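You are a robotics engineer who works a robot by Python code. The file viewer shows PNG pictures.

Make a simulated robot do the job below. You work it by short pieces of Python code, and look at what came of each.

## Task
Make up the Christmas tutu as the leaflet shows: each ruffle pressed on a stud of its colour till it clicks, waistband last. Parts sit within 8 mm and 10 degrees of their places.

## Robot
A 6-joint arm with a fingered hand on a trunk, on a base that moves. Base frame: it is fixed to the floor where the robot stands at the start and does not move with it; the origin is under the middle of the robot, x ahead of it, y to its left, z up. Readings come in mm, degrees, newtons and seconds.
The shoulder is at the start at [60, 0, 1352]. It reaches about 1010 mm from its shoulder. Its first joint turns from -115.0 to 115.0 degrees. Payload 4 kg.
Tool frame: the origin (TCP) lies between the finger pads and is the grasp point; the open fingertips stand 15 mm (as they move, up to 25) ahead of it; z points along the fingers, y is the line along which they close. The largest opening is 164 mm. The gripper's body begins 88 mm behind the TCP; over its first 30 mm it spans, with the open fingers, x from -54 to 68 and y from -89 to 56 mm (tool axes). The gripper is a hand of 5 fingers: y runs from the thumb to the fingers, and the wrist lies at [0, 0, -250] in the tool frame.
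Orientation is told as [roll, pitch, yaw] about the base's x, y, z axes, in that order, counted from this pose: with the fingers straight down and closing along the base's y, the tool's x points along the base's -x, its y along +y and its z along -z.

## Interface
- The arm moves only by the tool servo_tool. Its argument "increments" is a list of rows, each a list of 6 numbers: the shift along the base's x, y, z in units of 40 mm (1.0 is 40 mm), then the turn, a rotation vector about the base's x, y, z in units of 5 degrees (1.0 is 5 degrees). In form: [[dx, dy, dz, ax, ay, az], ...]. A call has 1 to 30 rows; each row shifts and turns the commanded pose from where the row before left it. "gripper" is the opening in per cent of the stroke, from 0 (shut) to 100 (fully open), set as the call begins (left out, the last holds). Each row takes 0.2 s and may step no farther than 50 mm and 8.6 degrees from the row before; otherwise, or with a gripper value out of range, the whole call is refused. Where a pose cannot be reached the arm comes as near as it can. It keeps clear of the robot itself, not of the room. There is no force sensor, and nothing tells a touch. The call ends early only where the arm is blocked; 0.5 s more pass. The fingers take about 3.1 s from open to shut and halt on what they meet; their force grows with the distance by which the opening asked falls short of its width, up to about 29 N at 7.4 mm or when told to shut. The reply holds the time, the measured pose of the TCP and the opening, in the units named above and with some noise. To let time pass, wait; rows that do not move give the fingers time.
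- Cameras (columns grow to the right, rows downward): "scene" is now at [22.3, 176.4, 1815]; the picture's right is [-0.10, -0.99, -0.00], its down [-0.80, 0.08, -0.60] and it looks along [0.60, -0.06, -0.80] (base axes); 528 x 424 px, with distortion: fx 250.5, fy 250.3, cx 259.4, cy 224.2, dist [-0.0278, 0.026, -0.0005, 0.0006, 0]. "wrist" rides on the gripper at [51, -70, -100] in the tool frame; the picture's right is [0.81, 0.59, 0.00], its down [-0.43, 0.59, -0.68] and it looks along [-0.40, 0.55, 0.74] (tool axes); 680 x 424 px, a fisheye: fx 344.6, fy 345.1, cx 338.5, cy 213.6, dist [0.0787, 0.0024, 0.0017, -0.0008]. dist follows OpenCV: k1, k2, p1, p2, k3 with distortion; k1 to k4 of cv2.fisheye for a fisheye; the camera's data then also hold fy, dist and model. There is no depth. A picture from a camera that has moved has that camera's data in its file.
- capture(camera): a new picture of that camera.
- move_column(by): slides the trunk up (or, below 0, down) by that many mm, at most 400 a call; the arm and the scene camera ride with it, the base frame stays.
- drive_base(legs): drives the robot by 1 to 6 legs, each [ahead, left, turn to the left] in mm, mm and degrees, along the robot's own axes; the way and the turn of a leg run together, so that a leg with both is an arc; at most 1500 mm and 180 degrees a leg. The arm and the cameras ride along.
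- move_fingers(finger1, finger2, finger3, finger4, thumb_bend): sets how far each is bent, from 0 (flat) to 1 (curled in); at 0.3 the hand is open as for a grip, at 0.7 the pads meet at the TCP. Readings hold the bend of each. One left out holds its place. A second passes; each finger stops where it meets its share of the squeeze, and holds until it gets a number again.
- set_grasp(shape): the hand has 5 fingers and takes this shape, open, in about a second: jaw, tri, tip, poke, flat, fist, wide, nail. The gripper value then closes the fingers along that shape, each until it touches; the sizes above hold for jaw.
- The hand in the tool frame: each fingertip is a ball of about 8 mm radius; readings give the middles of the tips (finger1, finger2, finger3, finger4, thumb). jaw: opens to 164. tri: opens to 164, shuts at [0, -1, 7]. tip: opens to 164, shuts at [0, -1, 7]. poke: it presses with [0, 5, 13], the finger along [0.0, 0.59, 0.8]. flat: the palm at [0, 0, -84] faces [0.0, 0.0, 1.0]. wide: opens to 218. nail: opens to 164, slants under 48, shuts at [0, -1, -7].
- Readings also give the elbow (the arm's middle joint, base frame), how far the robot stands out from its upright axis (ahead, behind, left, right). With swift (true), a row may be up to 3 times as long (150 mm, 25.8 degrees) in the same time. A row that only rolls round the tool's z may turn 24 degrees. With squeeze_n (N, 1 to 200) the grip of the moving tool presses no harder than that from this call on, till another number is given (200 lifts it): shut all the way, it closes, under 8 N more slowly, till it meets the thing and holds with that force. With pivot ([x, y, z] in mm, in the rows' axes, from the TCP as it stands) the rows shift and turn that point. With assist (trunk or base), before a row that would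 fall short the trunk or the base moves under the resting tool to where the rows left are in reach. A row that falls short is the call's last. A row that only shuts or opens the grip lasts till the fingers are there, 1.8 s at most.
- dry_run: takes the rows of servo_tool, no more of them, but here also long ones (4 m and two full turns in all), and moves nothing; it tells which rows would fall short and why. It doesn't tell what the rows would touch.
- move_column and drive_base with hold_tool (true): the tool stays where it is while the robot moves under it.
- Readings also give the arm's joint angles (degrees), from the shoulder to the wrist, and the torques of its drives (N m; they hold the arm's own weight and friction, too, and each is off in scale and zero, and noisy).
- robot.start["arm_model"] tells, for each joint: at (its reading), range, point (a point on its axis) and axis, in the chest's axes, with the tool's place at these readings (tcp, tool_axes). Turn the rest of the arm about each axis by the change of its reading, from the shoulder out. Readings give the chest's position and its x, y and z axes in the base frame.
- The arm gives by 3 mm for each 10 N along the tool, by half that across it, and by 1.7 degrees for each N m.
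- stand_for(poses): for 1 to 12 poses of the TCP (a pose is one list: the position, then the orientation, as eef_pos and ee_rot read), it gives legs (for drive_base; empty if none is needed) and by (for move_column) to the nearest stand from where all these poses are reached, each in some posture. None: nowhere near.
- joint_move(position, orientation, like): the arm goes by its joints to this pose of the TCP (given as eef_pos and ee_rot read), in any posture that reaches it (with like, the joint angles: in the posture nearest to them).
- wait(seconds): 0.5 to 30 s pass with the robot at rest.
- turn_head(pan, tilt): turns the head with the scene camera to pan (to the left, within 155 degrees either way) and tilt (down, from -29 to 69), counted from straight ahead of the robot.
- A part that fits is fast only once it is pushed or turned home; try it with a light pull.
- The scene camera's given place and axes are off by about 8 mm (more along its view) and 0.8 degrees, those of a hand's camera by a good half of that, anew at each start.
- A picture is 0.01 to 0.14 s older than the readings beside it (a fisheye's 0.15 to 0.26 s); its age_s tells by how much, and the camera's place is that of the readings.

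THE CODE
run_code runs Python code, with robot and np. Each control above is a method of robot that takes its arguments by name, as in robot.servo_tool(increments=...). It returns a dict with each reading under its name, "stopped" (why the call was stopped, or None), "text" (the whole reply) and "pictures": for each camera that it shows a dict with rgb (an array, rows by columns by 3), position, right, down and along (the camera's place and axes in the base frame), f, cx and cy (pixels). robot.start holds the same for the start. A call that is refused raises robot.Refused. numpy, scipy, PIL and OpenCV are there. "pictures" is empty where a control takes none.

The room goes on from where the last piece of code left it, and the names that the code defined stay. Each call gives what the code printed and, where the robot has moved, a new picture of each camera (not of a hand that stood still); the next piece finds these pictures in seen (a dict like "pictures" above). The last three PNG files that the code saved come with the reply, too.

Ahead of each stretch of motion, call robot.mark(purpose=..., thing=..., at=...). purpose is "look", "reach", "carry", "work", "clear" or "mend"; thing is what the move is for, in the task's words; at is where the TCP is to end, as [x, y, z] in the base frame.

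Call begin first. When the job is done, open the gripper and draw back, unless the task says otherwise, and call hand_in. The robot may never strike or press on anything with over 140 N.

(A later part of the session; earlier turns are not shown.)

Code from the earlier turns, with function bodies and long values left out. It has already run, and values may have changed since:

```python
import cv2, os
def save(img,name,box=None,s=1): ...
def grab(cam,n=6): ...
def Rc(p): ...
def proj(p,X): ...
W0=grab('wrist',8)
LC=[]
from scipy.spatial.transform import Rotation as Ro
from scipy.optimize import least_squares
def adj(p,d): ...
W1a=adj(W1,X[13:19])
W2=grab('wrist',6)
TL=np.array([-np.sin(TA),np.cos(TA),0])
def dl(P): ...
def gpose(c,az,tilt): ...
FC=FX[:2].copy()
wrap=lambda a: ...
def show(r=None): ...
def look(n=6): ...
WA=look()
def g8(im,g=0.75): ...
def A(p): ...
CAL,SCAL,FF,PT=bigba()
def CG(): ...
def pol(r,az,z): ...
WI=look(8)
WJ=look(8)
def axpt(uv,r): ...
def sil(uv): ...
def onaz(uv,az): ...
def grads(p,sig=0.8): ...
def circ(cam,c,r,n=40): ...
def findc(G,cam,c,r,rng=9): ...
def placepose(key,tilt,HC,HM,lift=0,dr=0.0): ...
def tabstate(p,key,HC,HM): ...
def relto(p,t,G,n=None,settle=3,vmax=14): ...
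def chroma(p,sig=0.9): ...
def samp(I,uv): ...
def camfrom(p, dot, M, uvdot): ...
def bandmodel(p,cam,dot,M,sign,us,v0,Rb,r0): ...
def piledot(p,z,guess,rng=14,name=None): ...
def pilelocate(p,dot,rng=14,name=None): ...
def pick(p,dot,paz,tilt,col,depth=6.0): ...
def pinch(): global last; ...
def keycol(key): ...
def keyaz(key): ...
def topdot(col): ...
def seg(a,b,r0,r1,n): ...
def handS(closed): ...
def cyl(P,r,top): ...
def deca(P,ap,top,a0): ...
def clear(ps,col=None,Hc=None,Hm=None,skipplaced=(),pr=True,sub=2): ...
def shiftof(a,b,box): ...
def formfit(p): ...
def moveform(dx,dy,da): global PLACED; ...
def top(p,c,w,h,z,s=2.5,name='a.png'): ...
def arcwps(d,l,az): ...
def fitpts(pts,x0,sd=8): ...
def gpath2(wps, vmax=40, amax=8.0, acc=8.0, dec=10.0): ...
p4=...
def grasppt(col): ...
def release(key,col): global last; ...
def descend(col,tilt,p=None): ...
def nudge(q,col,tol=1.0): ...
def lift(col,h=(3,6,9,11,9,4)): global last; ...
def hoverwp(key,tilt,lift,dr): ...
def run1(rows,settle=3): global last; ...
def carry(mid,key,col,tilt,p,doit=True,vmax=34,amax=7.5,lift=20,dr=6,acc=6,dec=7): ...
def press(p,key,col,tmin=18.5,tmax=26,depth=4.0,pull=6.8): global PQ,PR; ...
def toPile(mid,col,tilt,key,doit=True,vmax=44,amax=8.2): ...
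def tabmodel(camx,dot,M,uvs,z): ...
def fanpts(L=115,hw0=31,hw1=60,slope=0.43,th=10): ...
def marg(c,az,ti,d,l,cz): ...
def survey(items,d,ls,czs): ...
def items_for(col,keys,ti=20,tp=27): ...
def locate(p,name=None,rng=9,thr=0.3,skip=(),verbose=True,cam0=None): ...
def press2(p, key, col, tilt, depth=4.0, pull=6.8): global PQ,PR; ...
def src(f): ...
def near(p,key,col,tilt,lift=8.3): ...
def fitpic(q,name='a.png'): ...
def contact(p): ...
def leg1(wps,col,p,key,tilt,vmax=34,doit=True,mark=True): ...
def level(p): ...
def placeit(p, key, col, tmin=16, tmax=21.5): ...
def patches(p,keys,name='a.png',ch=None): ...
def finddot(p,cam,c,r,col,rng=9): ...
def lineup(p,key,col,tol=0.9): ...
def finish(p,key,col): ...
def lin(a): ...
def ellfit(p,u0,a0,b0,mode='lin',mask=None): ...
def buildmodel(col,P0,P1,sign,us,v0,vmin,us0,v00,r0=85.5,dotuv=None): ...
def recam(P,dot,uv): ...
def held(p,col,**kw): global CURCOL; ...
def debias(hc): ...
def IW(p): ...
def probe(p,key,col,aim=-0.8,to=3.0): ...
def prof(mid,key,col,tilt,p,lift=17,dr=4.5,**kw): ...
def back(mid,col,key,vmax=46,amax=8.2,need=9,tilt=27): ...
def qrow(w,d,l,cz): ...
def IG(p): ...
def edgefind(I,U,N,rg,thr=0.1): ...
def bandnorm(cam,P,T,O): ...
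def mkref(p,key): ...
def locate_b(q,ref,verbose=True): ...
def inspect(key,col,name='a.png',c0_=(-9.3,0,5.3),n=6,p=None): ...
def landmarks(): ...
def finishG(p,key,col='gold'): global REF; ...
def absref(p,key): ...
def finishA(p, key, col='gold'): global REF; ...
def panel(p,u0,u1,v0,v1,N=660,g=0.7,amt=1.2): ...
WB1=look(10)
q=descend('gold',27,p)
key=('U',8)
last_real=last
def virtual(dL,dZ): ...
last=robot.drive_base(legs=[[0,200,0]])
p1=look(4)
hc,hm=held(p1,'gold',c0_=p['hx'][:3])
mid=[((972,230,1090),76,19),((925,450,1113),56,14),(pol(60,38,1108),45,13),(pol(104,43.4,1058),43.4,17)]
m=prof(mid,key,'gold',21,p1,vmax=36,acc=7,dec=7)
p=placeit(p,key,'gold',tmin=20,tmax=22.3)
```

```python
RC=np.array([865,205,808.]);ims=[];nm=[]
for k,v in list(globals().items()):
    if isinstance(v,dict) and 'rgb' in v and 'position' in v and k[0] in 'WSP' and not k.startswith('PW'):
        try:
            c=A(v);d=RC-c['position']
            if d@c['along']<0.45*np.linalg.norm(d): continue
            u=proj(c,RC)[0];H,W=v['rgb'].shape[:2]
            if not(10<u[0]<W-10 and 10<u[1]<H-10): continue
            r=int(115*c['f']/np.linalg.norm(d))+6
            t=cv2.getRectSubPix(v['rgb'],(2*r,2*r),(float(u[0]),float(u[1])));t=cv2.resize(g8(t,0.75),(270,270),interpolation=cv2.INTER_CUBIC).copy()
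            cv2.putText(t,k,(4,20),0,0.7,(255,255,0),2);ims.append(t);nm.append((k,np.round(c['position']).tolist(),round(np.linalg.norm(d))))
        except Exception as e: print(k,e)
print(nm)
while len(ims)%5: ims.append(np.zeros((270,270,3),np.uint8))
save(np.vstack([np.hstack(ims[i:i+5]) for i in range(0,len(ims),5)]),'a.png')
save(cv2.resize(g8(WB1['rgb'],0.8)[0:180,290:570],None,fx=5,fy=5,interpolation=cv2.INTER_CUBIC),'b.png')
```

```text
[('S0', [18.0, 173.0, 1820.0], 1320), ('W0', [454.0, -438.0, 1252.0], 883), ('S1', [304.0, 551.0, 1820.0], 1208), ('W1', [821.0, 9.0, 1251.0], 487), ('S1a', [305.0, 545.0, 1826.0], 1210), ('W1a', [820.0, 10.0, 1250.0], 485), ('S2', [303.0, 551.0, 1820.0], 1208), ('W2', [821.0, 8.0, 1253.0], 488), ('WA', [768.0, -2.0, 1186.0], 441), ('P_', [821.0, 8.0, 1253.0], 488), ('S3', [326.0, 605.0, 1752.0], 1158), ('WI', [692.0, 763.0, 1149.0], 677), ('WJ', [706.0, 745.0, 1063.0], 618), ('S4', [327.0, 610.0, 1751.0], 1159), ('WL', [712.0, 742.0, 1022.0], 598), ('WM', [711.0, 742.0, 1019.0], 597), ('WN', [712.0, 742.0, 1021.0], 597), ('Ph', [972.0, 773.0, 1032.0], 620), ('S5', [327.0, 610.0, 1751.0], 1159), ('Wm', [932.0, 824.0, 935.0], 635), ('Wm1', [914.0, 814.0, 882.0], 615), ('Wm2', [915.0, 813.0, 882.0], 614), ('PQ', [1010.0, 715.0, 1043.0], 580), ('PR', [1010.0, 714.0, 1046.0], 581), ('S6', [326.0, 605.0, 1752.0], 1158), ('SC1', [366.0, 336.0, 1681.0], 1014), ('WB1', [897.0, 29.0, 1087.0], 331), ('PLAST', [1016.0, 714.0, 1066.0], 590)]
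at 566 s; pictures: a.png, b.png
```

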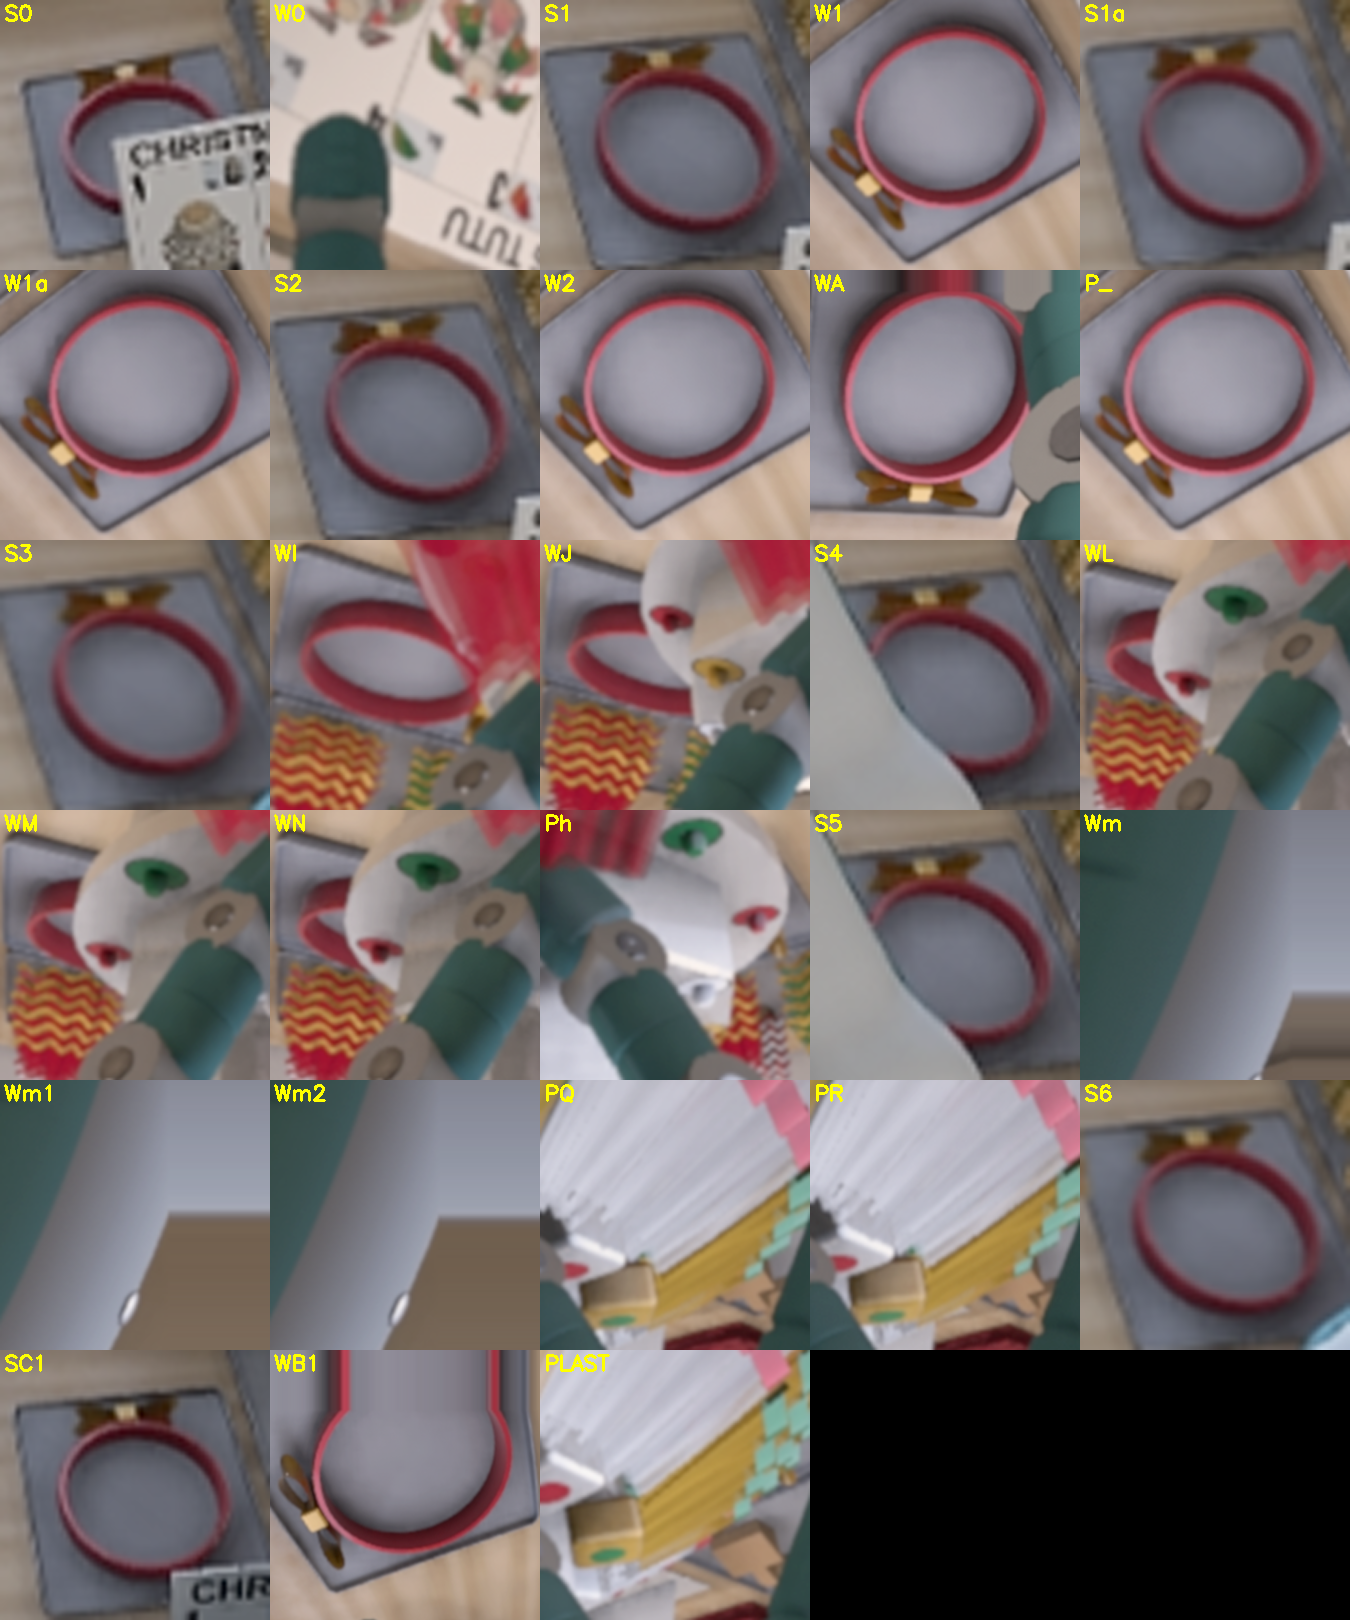

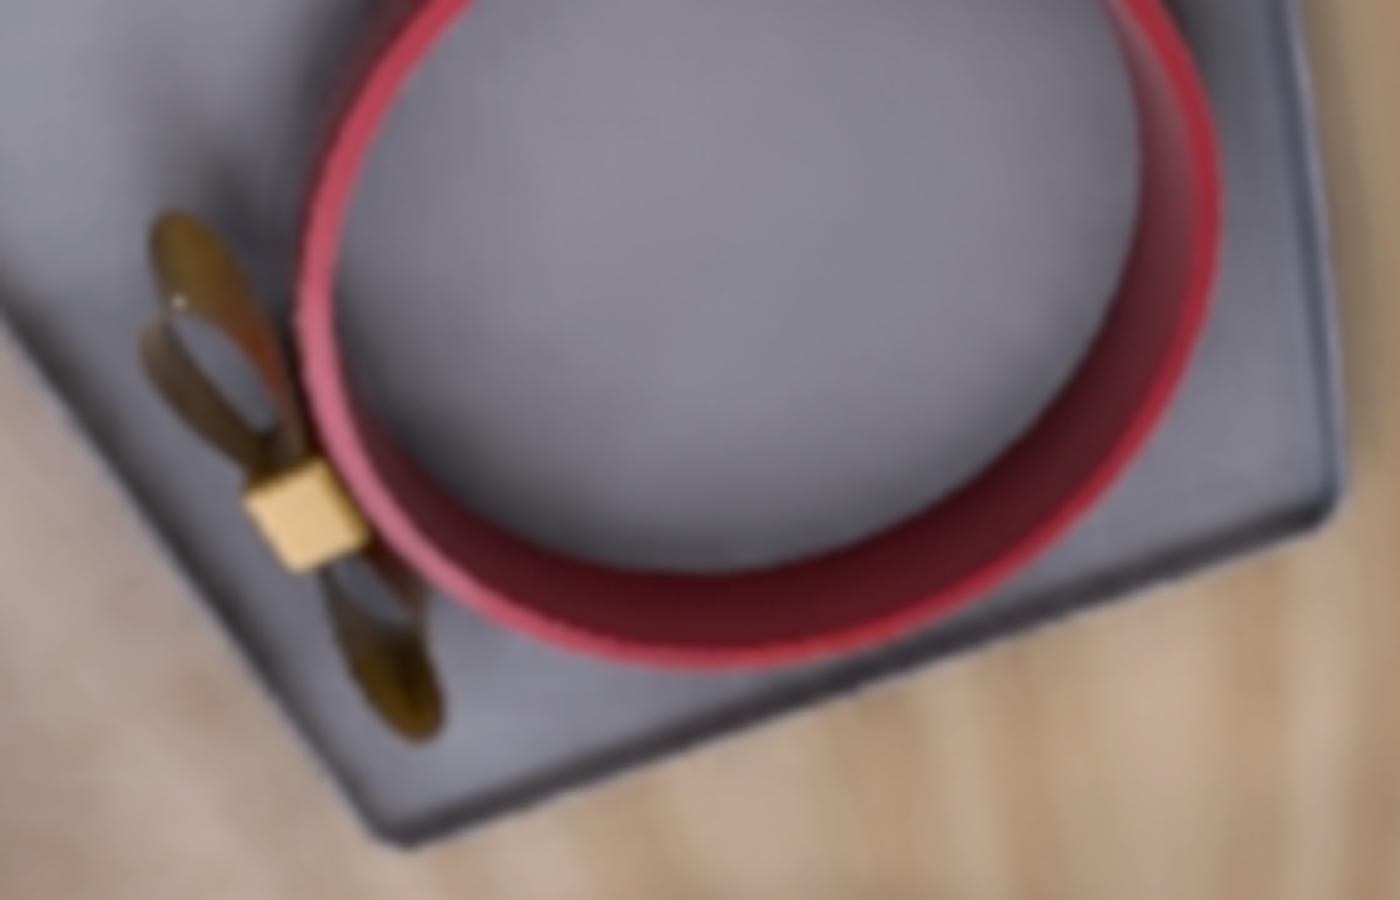

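```python
def ringpts(x,which,a):
    # x: centre xyz (middle of its height), Ro, Ri, h, tilt x, tilt y
    r=x[3] if which[0]=='o' else x[4];z=x[5]/2*(1 if which[1]=='t' else -1)
    M=Ro.from_rotvec(np.radians([x[6],x[7],0])).as_matrix()
    return x[:3]+np.c_[r*np.cos(a),r*np.sin(a),z+0*a]@M.T
def ringedges(x,cam,a):
    out=[];v=cam['position']-x[:3]
    for side in 'oi':
        r=x[3] if side=='o' else x[4];n=np.c_[np.cos(a),np.sin(a)];face=(n@v[:2]-r)>0   # outer wall faces the camera
        for end in 'tb':
            m=(~face if end=='t' else face) if side=='o' else (face if end=='t' else ~face)
            m=m&(np.abs(n@v[:2]-r)>0.08*np.hypot(*v[:2]))
            if m.any(): out.append((side+end,a[m]))
    return out
def redness(p): return cv2.GaussianBlur(p['rgb'].astype(np.float32)@np.array([1,-0.7,-0.3],np.float32),(0,0),0.7)/60
def ringfit(views,x0,sig,bowaz=4,rgs=(7,4,2.5,2.5),camsig=(0.8,0.12)):
    a=np.radians(np.arange(0,360,3.0));x=np.r_[x0,np.zeros(6*len(views))]
    for rg in rgs:
        obs=[]
        for i,(p,cam) in enumerate(views):
            c=adj(cam,x[8+6*i:14+6*i]);I=redness(p)
            for w,aa in ringedges(x,c,a):
                if w[0]=='o': aa=aa[np.abs(wrap(np.degrees(aa)-bowaz))>36]
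                if not len(aa): continue
                U=proj(c,ringpts(x,w,aa));t=proj(c,ringpts(x,w,aa+0.01))-U;N=np.c_[t[:,1],-t[:,0]];N/=np.linalg.norm(N,axis=1,keepdims=True)
                y=x.copy();y[3]-=1;y[4]+=1;N*=np.sign(((proj(c,ringpts(y,w,aa))-U)*N).sum(1))[:,None]
                E,ok=edgefind(I,U,N,rg,0.25 if w[1]=='t' else 0.12);ok&=(U[:,1]>4)&(U[:,0]>4)&(U[:,0]<675)&(U[:,1]<420)
                if 'mask' in p: ok&=p['mask'](U)
                obs.append((i,w,aa[ok],E[ok],N[ok]))
        def f(x):
            r=[(x[:8]-x0)/sig]
            for i in range(len(views)): r+=[x[8+6*i:11+6*i]/camsig[0],x[11+6*i:14+6*i]/camsig[1]]
            for i,w,aa,E,N in obs:
                if len(aa): r.append(((proj(adj(views[i][1],x[8+6*i:14+6*i]),ringpts(x,w,aa))-E)*N).sum(1)/0.8)
            return np.concatenate(r)
        s=least_squares(f,x,loss='soft_l1');x=s.x
    print('ring',x[:8].round(2).tolist(),'n',[sum(len(o[2]) for o in obs if o[0]==i) for i in range(len(views))],'rms %.2f'%(0.8*np.sqrt(np.mean(s.fun[8+6*len(views):]**2))));print(x[8:].reshape(-1,6).round(2))
    return x
def drawring(p,c,x,box=None,s_=4):
    a=np.radians(np.arange(0,360,4.0));U=np.vstack([proj(c,ringpts(x,w,aa)) for w,aa in ringedges(x,c,a)])
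    x0,y0=np.maximum(U.min(0).astype(int)-25,0);x1,y1=U.max(0).astype(int)+25;s_=660/(x1-x0)
    im=cv2.resize(g8(p['rgb'],0.75)[y0:y1,x0:x1],None,fx=s_,fy=s_,interpolation=cv2.INTER_CUBIC)
    for u in U: cv2.circle(im,tuple(int(round(v)) for v in (u-[x0,y0]+.5)*s_-.5),1,(0,255,255),-1)
    o=np.zeros((620,664,3),np.uint8);o[:min(620,im.shape[0]),:min(664,im.shape[1])]=im[:620,:664];return o
VW=[(P_,A(P_)) for P_ in (WB1,W1a,WA,WI)]
XR=ringfit(VW,np.array([866,204,803,73,67,26,0,0.]),np.array([20,20,10,10,10,10,1,1.]),rgs=(9,6,4,2.5,2.5))
ims=[drawring(P_,adj(c,XR[8+6*i:14+6*i]),XR) for i,(P_,c) in enumerate(VW)];save(np.vstack([np.hstack(ims[:2]),np.hstack(ims[2:])]),'a.png')
```

```text
ring [855.28, 194.63, 804.99, 80.48, 77.65, 28.45, -0.37, -0.14] n [135, 198, 165, 183] rms 0.71
[[ 0.5  0.3  0.6 -0.   0.1  0.1]
 [-1.2 -0.8 -1.3  0.1 -0.5 -0.1]
 [ 0.4 -0.6  3.6 -0.  -0.1 -0.1]
 [-0.   1.5 -0.5 -0.2 -0.1 -0.1]]
at 566 s; pictures: a.png
```

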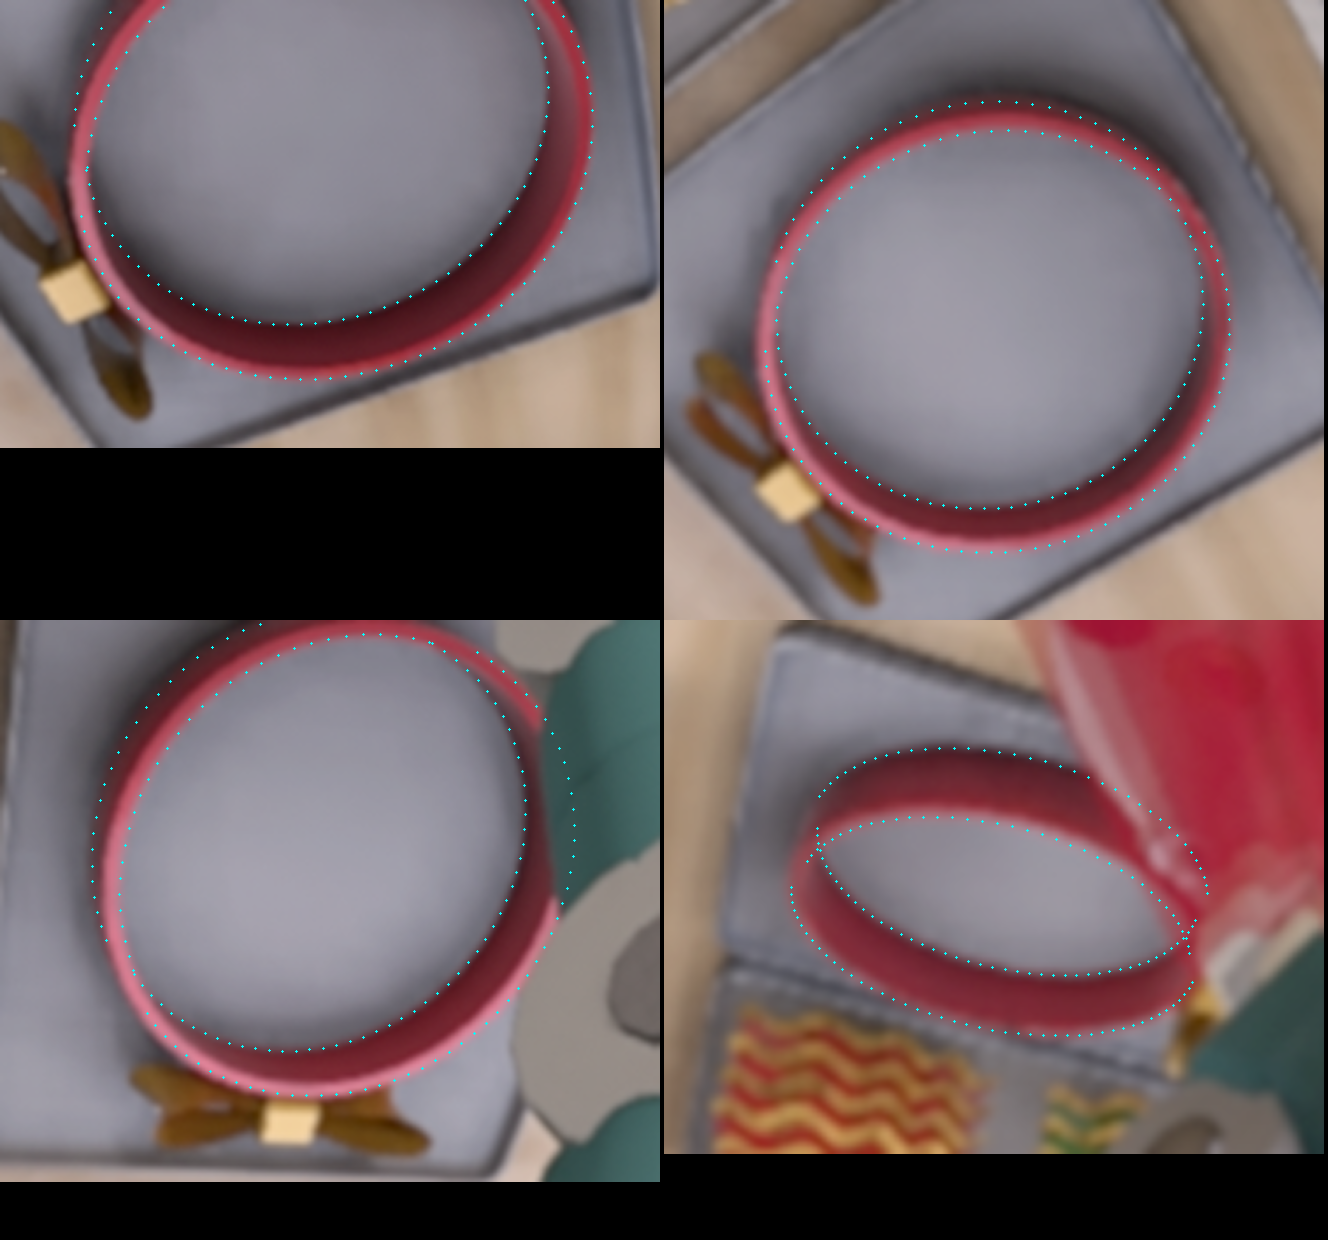

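```python
show()
print({k:v for k,v in last.items() if k not in('pictures','text')})
print(XR)
```

```text
t 566.2 stop None pinch [921.4 630.9 987.7] az,tilt,roll [45.5 22.3 -0.8] q [-21.2, 69.1, 0.0, 60.8, -5.4, 71.6, 130.5] bend [0.09, 0.63, 1.0, 0.63, 0.12] open 126.6
{'stopped': None, 'time': 566.2, 'eef_pos': [927.0, 637.1, 991.4], 'ee_rot': [17.9, -13.6, 169.5], 'opening': 126.6, 'shape': 'fingers', 'bend': [0.09, 0.63, 1.0, 0.63, 0.12], 'fingertips': [[110.0, -35.5, -9.8], [11.1, 12.8, 10.8], [12.6, -17.2, -47.6], [-17.4, -7.9, 11.0], [-0.2, -125.2, -17.3]], 'joint angles': [-21.2, 69.1, 0.0, 60.8, -5.4, 71.6, 130.5], 'joint torques': [-0.37, -29.7, -0.18, -9.33, -0.13, 0.52, 0.11], 'elbow': [701.6, 535.7, 1453.5], "joints allow a turn about the tool's z of": [40.0, -300.0], 'trunk travel left (down, up)': [-895.0, 95.0], 'robot x, y, heading': [341.8, 354.0, 8.0], 'stands out': [757.0, 350.0, 325.0, 308.0], 'chest position': [346.1, 363.0, 1367.0], 'chest axes': [[0.9899, 0.1417, -0.0025], [-0.1417, 0.9899, -0.002], [0.0022, 0.0023, 1.0]], 'head pan, tilt': [-5.8, 53.1]}
[855.3 194.6 805.   80.5  77.6  28.5  -0.4  -0.1   0.5   0.3   0.6  -0.    0.1   0.1  -1.2  -0.8  -1.3   0.1  -0.5  -0.1   0.4  -0.6   3.6  -0.   -0.1  -0.1
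  -0.    1.5  -0.5  -0.2  -0.1  -0.1]
at 566 s; pictures: none, as the robot has not moved
```

```python
for n_ in ['WB1','W1a','WA','WI']:
    p=globals()[n_];print(n_,p['position'],p['model'],p['rgb'].shape, proj(p if n_=='W1a' else A(p),[[855,195,805]]))
SN=grab('scene',8);save(SN['rgb'],'sn.png',s=2)
save(WB1['rgb'],'wb1.png',s=2)
```

```text
WB1 [ 898.1   24.1 1092.4] fisheye (424, 680, 3) [[442.9  56.4]]
W1a [ 821.9    6.1 1256.4] fisheye (424, 680, 3) [[378.2  88.8]]
WA [ 765.4   -5.4 1192.2] fisheye (424, 680, 3) [[485.2  69.7]]
WI [ 685.8  764.9 1153.9] fisheye (424, 680, 3) [[194.5 182.1]]
at 566 s; pictures: sn.png, wb1.png
```

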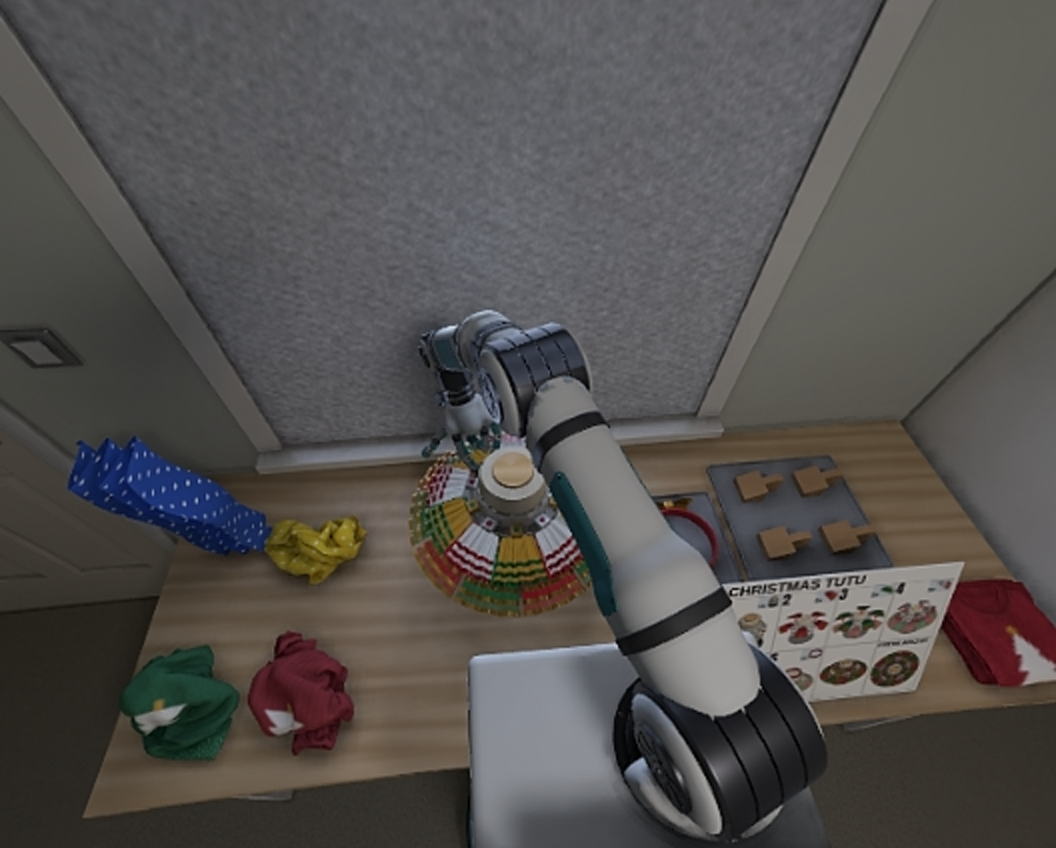

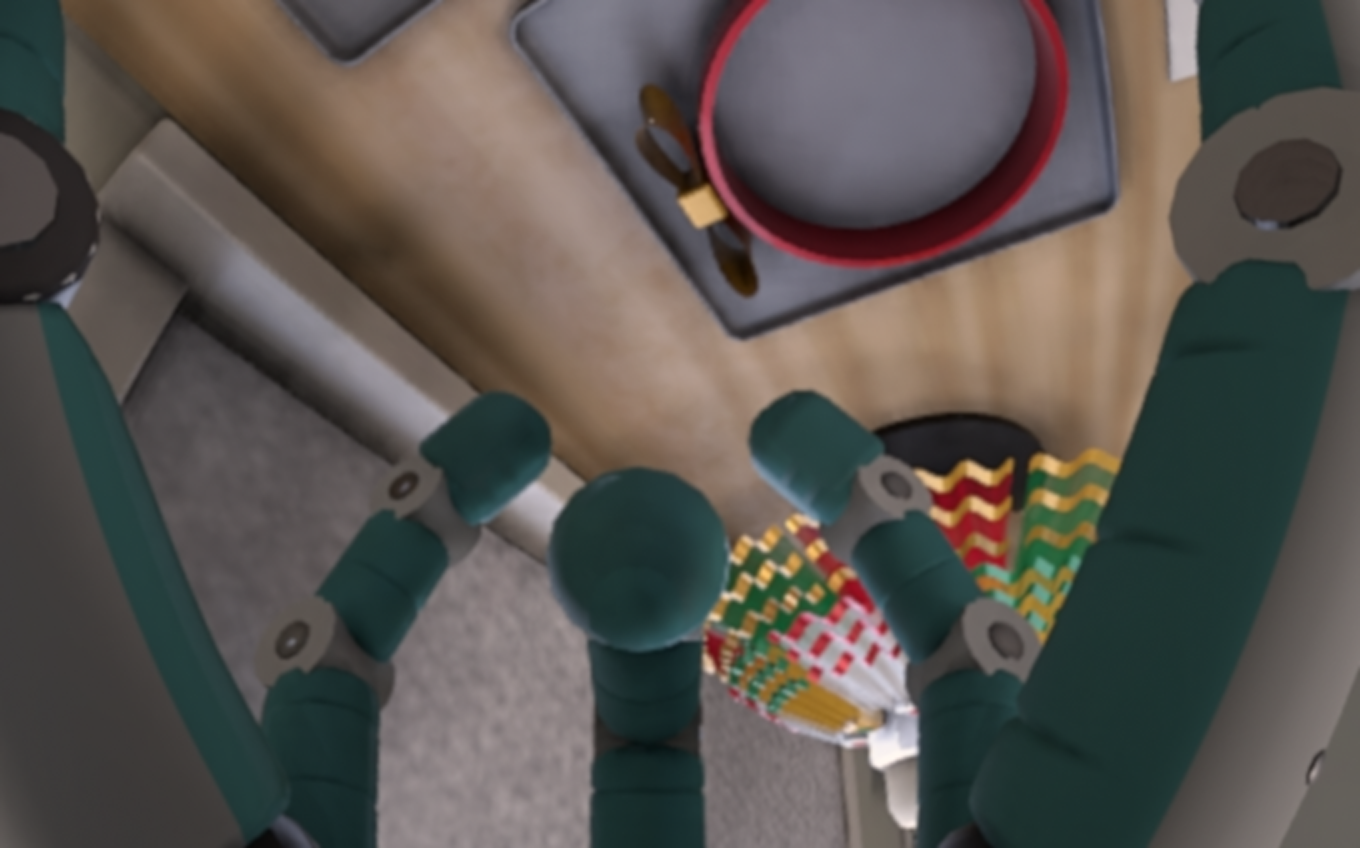

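```python
C=np.array(LC);print(C)
cands=[]
for k_,v in list(globals().items()):
    if isinstance(v,dict) and 'rgb' in v and 'position' in v:
        U=proj(v,C);c=(C-v['position'])@Rc(v)
        H_,W_=v['rgb'].shape[:2]
        ins=((U[:,0]>0)&(U[:,0]<W_)&(U[:,1]>0)&(U[:,1]<H_)&(c[:,2]>0)).sum()
        cands.append((k_,ins,round(cv2.contourArea(U.astype(np.float32))),v['model']))
print(sorted([c for c in cands if c[1]>=3],key=lambda c:-c[2])[:12])
```

```text
[[ 672.6  214.6 1046.8]
 [ 733.4 -202.1 1048.2]
 [ 589.2 -224.2  774.6]
 [ 525.4  193.3  780.4]]
[('W0', np.int64(4), 31504, 'fisheye'), ('PQ', np.int64(4), 11149, 'fisheye'), ('PR', np.int64(4), 11098, 'fisheye'), ('c', np.int64(4), 11006, 'fisheye'), ('PLAST', np.int64(4), 10761, 'fisheye'), ('SC1', np.int64(4), 10179, 'radial'), ('R_', np.int64(4), 9493, 'fisheye'), ('Ph', np.int64(4), 9162, 'fisheye'), ('S3', np.int64(4), 8362, 'radial'), ('S6', np.int64(4), 8361, 'radial'), ('S4', np.int64(4), 8325, 'radial'), ('S5', np.int64(4), 8325, 'radial')]
at 566 s; pictures: none, as the robot has not moved
```

```python
save(panel(W0,0,1,0,1,N=1300),'leaf.png')
save(np.hstack([panel(W0,0.25,0.52,0.55,1,N=660),panel(W0,0.49,0.76,0.55,1,N=660)]),'leaf67.png')
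save(np.hstack([panel(W0,0.0,0.27,0.12,0.57,N=660),panel(W0,0.73,1.0,0.55,1,N=660)]),'leaf18.png')
```

```text
at 566 s; pictures: leaf.png, leaf67.png, leaf18.png
```

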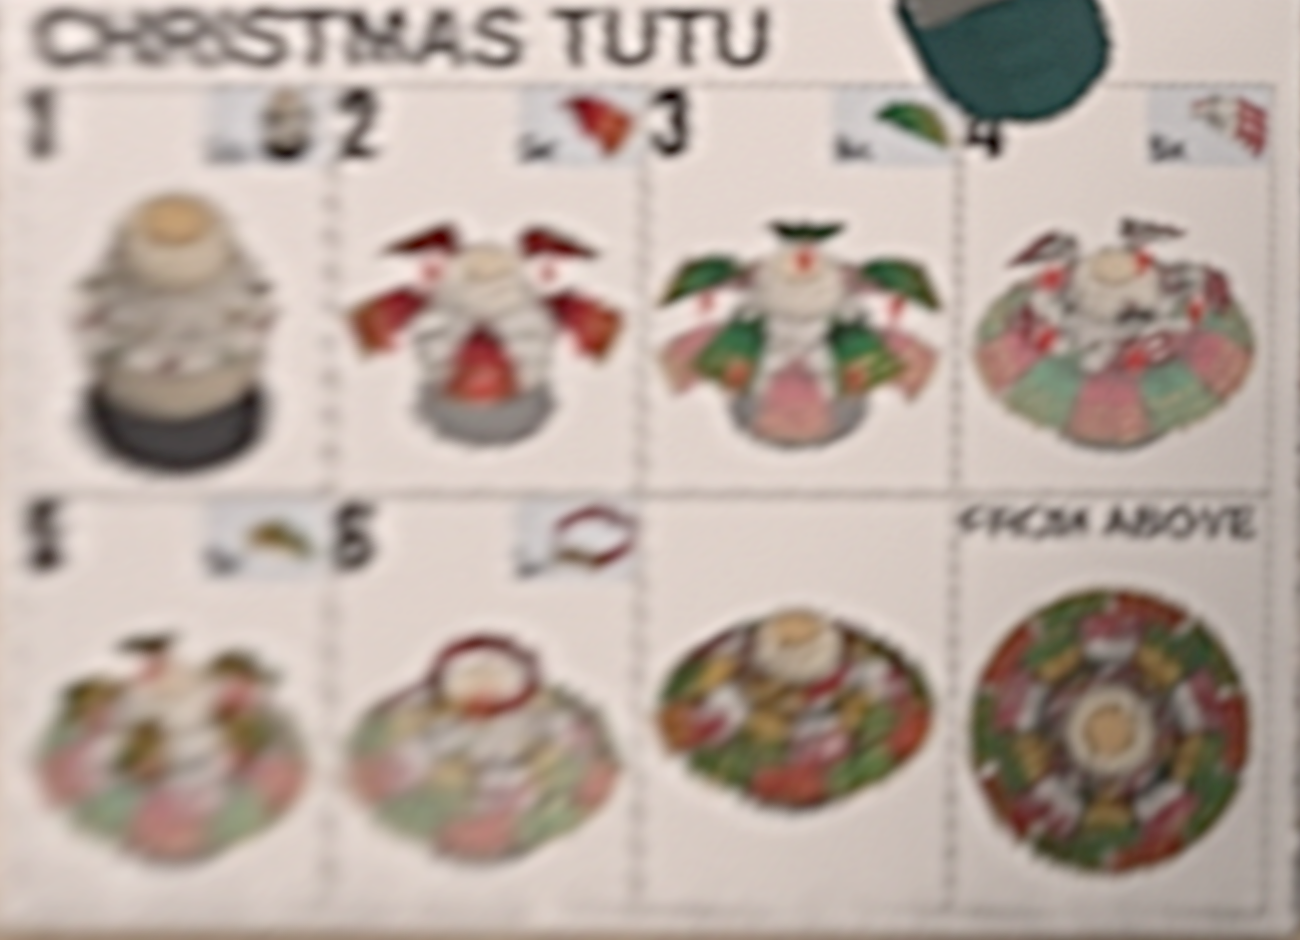

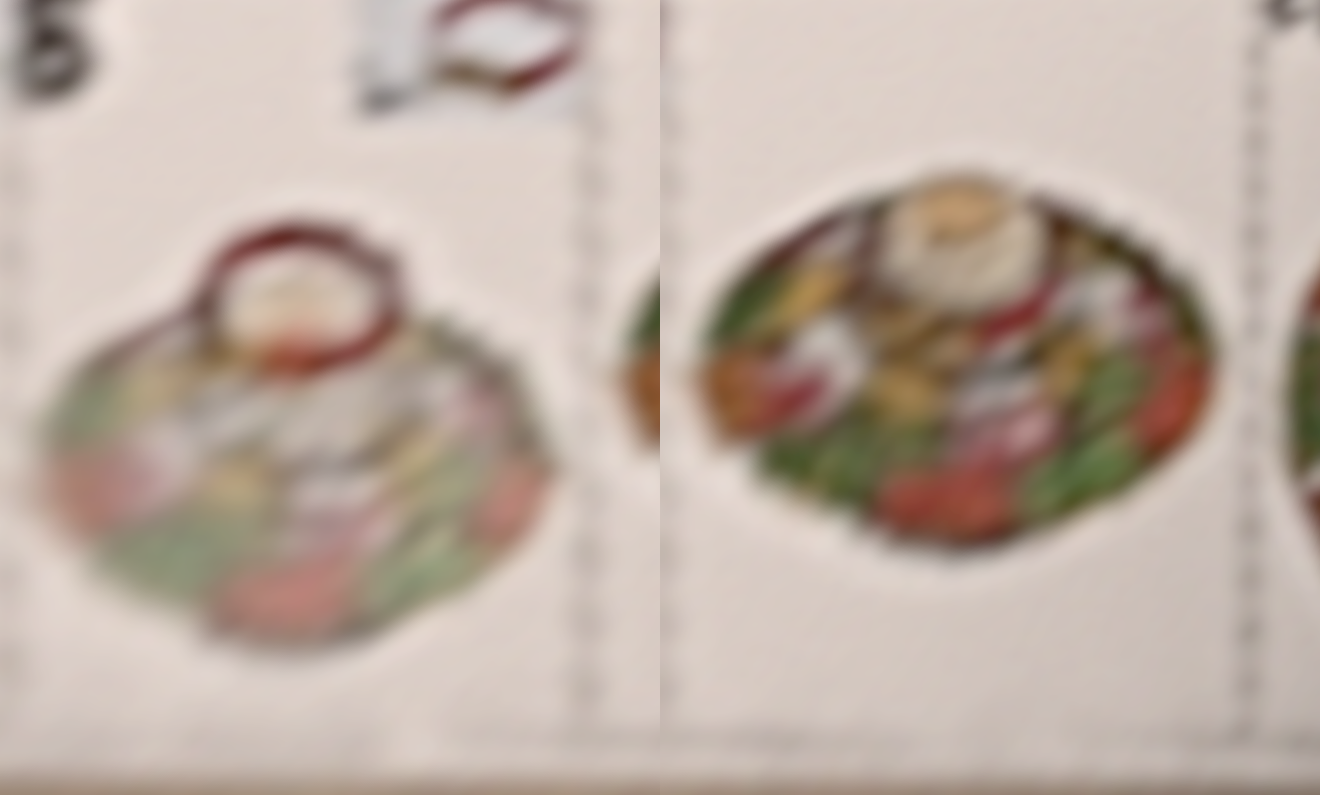

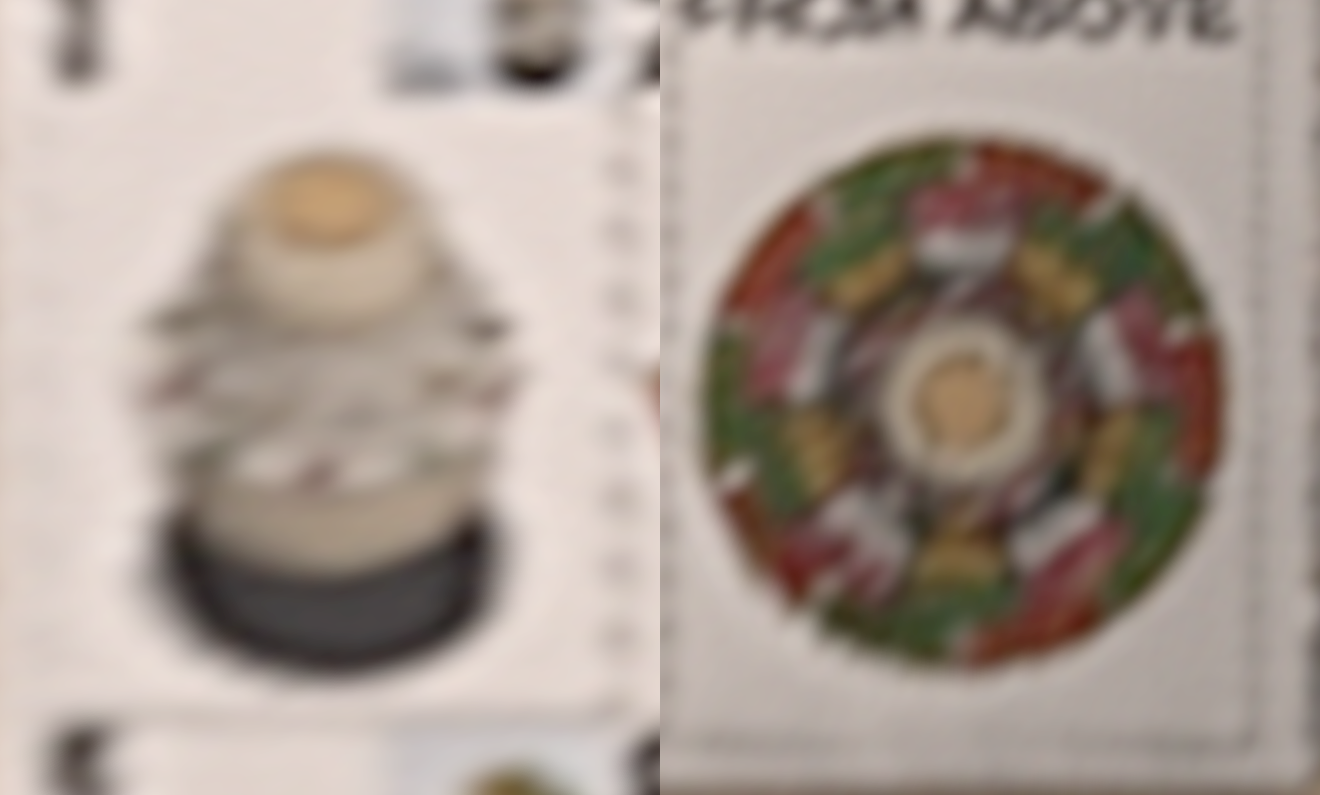

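```python
cands=[]
for k_,v in list(globals().items()):
    if isinstance(v,dict) and 'rgb' in v and 'position' in v and v['model']=='fisheye':
        X_=pol(0,0,1011);U=proj(v,[X_])[0];c=(X_-v['position'])@Rc(v)
        if 0<U[0]<680 and 0<U[1]<424 and c[2]>0: cands.append((k_,round(float(np.linalg.norm(c))),U.round().tolist(),np.round(v['position']).tolist()))
for c in sorted(cands,key=lambda c:c[1]): print(c)
WN0=look(8);save(g8(WN0['rgb'],0.8),'wn0.png',s=2)
save(g8(WI['rgb'],0.8),'wi.png',s=2)
```

```text
('PR', 217, [333.0, 301.0], [1011.0, 720.0, 1051.0])
('p2', 218, [341.0, 299.0], [766.0, 764.0, 1055.0])
('PQ', 218, [333.0, 307.0], [1012.0, 721.0, 1048.0])
('t_', 221, [338.0, 293.0], [817.0, 360.0, 1060.0])
('PLAST', 226, [337.0, 280.0], [1017.0, 720.0, 1071.0])
('P3', 229, [342.0, 360.0], [652.0, 478.0, 1042.0])
('WN', 230, [340.0, 364.0], [706.0, 743.0, 1026.0])
('cam', 230, [328.0, 341.0], [651.0, 477.0, 1042.0])
('P2', 230, [339.0, 356.0], [654.0, 467.0, 1035.0])
('WL', 231, [340.0, 363.0], [706.0, 744.0, 1027.0])
('WM', 231, [341.0, 366.0], [706.0, 744.0, 1024.0])
('R_', 231, [335.0, 359.0], [966.0, 775.0, 1024.0])
('pp', 232, [344.0, 347.0], [631.0, 615.0, 1034.0])
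('cJ', 235, [325.0, 304.0], [707.0, 744.0, 1063.0])
('P1', 237, [342.0, 333.0], [647.0, 469.0, 1047.0])
('Ph', 238, [340.0, 335.0], [972.0, 779.0, 1037.0])
('WJ', 243, [336.0, 298.0], [700.0, 747.0, 1068.0])
('p4', 265, [353.0, 295.0], [979.0, 801.0, 1065.0])
('p', 296, [334.0, 206.0], [686.0, 765.0, 1154.0])
('WI', 296, [334.0, 206.0], [686.0, 765.0, 1154.0])
('WB1', 555, [493.0, 374.0], [898.0, 24.0, 1092.0])
('W1a', 617, [475.0, 342.0], [822.0, 6.0, 1256.0])
('W1', 619, [477.0, 340.0], [823.0, 5.0, 1258.0])
('W2', 620, [477.0, 341.0], [822.0, 4.0, 1259.0])
('P_', 620, [477.0, 341.0], [822.0, 4.0, 1259.0])
('W0', 1119, [430.0, 421.0], [455.0, -443.0, 1259.0])
('C2', 1512, [634.0, 5.0], [55.0, -67.0, -100.0])
('CT', 1516, [636.0, 5.0], [51.0, -70.0, -100.0])
at 566 s; pictures: wn0.png, wi.png
```

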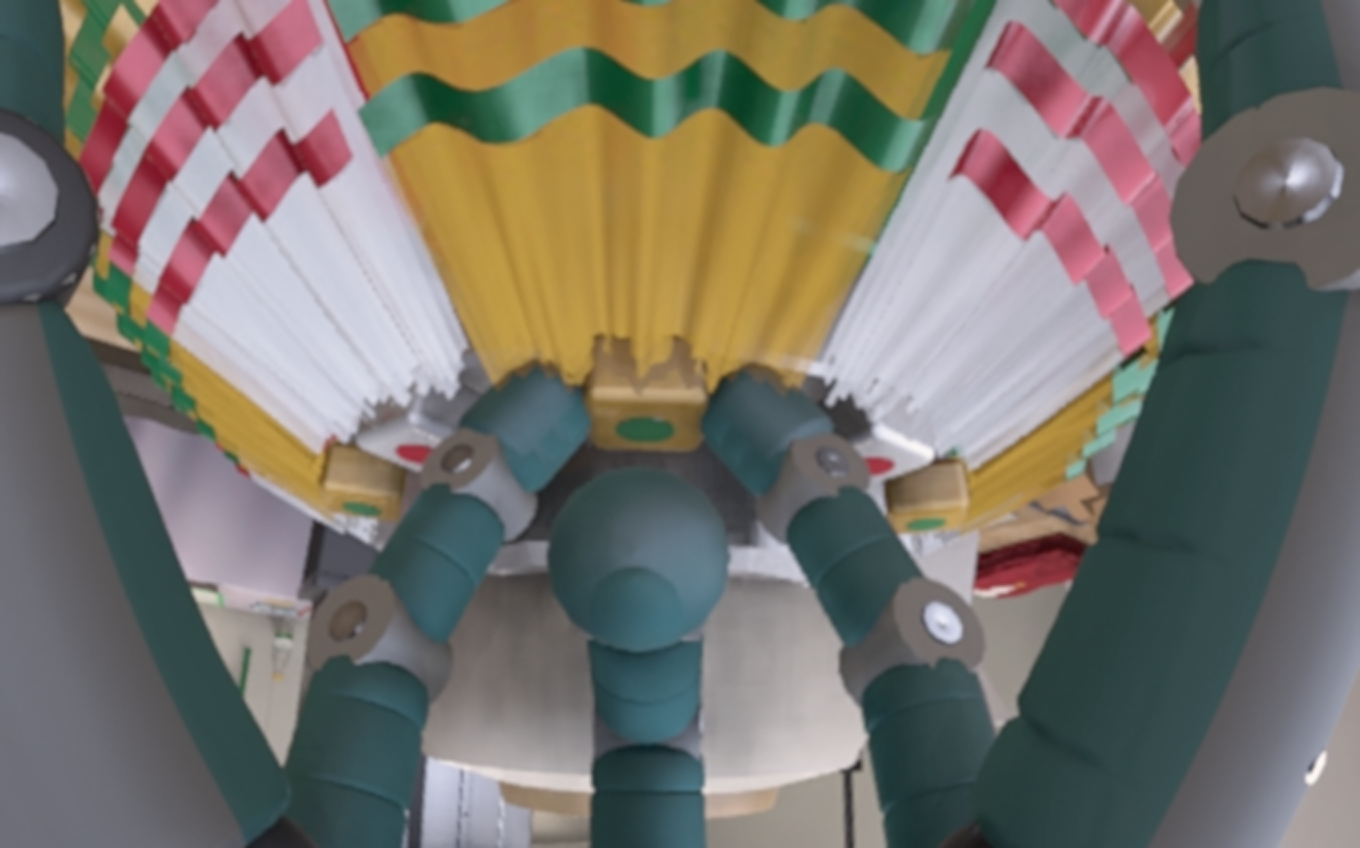

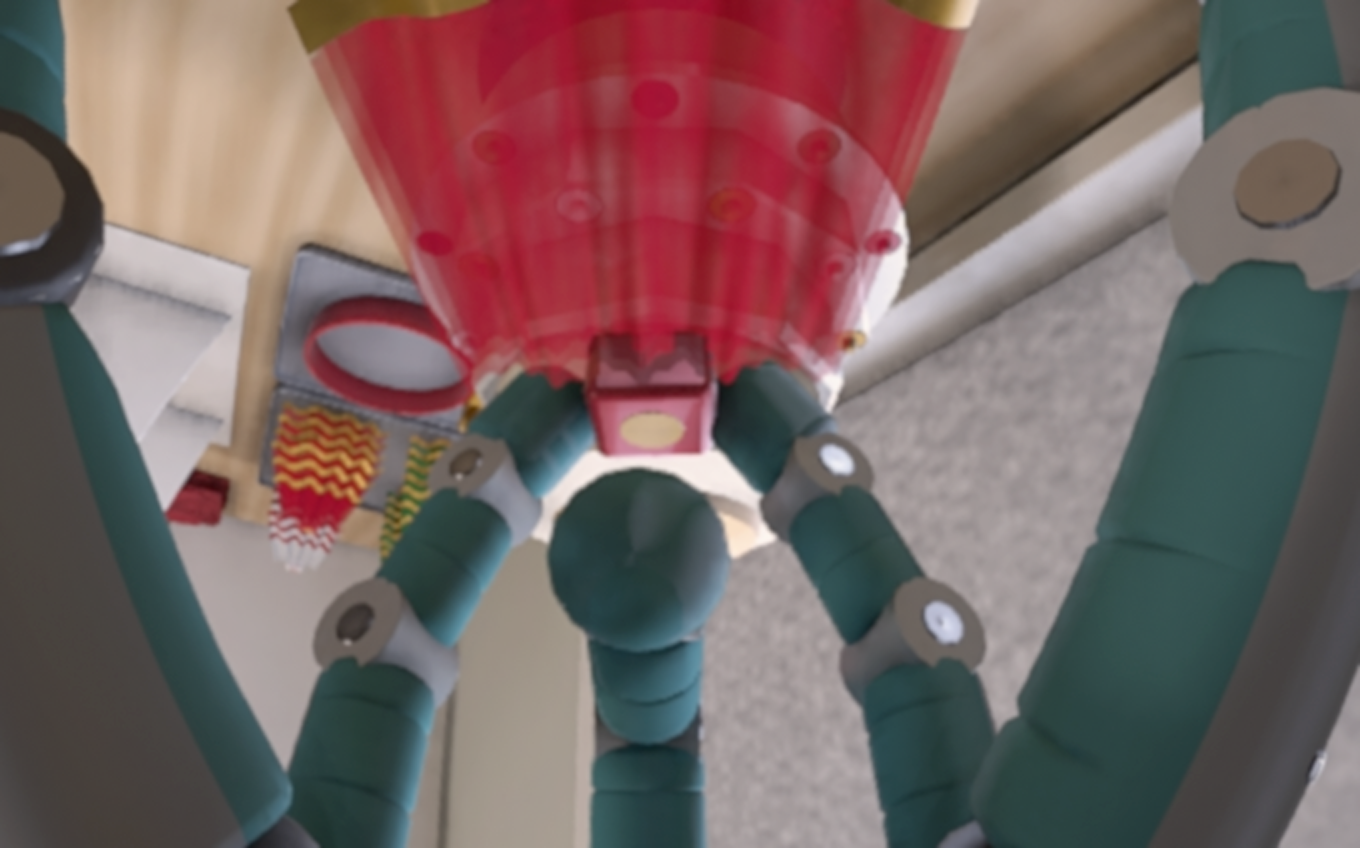

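```python
print(FF, FC)
def collarpts(ap=72.6,z=1011,n=12):
    rv=ap/np.cos(np.radians(18));a0=keyaz(('U',0))+18
    V=np.array([pol(rv,a0+36*i,z) for i in range(11)])
    return np.vstack([V[i]+(V[i+1]-V[i])*t for i in range(10) for t in np.linspace(0,1,n,endpoint=False)])
def crop(p,c,box,s,pts=None,g=0.8):
    im=cv2.resize(g8(p['rgb'],g)[box[1]:box[3],box[0]:box[2]],None,fx=s,fy=s,interpolation=cv2.INTER_CUBIC)
    if pts is not None:
        for u in proj(c,pts): cv2.circle(im,tuple(int(round(v)) for v in (u-box[:2]+.5)*s-.5),1,(0,255,255),-1)
    return im
b=(420,250,540,400)
save(np.hstack([crop(W2,A(W2),b,5.5),crop(W2,A(W2),b,5.5,collarpts(n=4))]),'c1.png')
b=(190,170,480,400)
save(crop(WJ,A(WJ),b,4.5),'c2.png')
save(crop(p4,A(p4),b,4.5),'c3.png')
```

```text
[858.2 571.3 103.6 942.   97.4  85.5 972.6] [858.2 571.3]
at 566 s; pictures: c1.png, c2.png, c3.png
```

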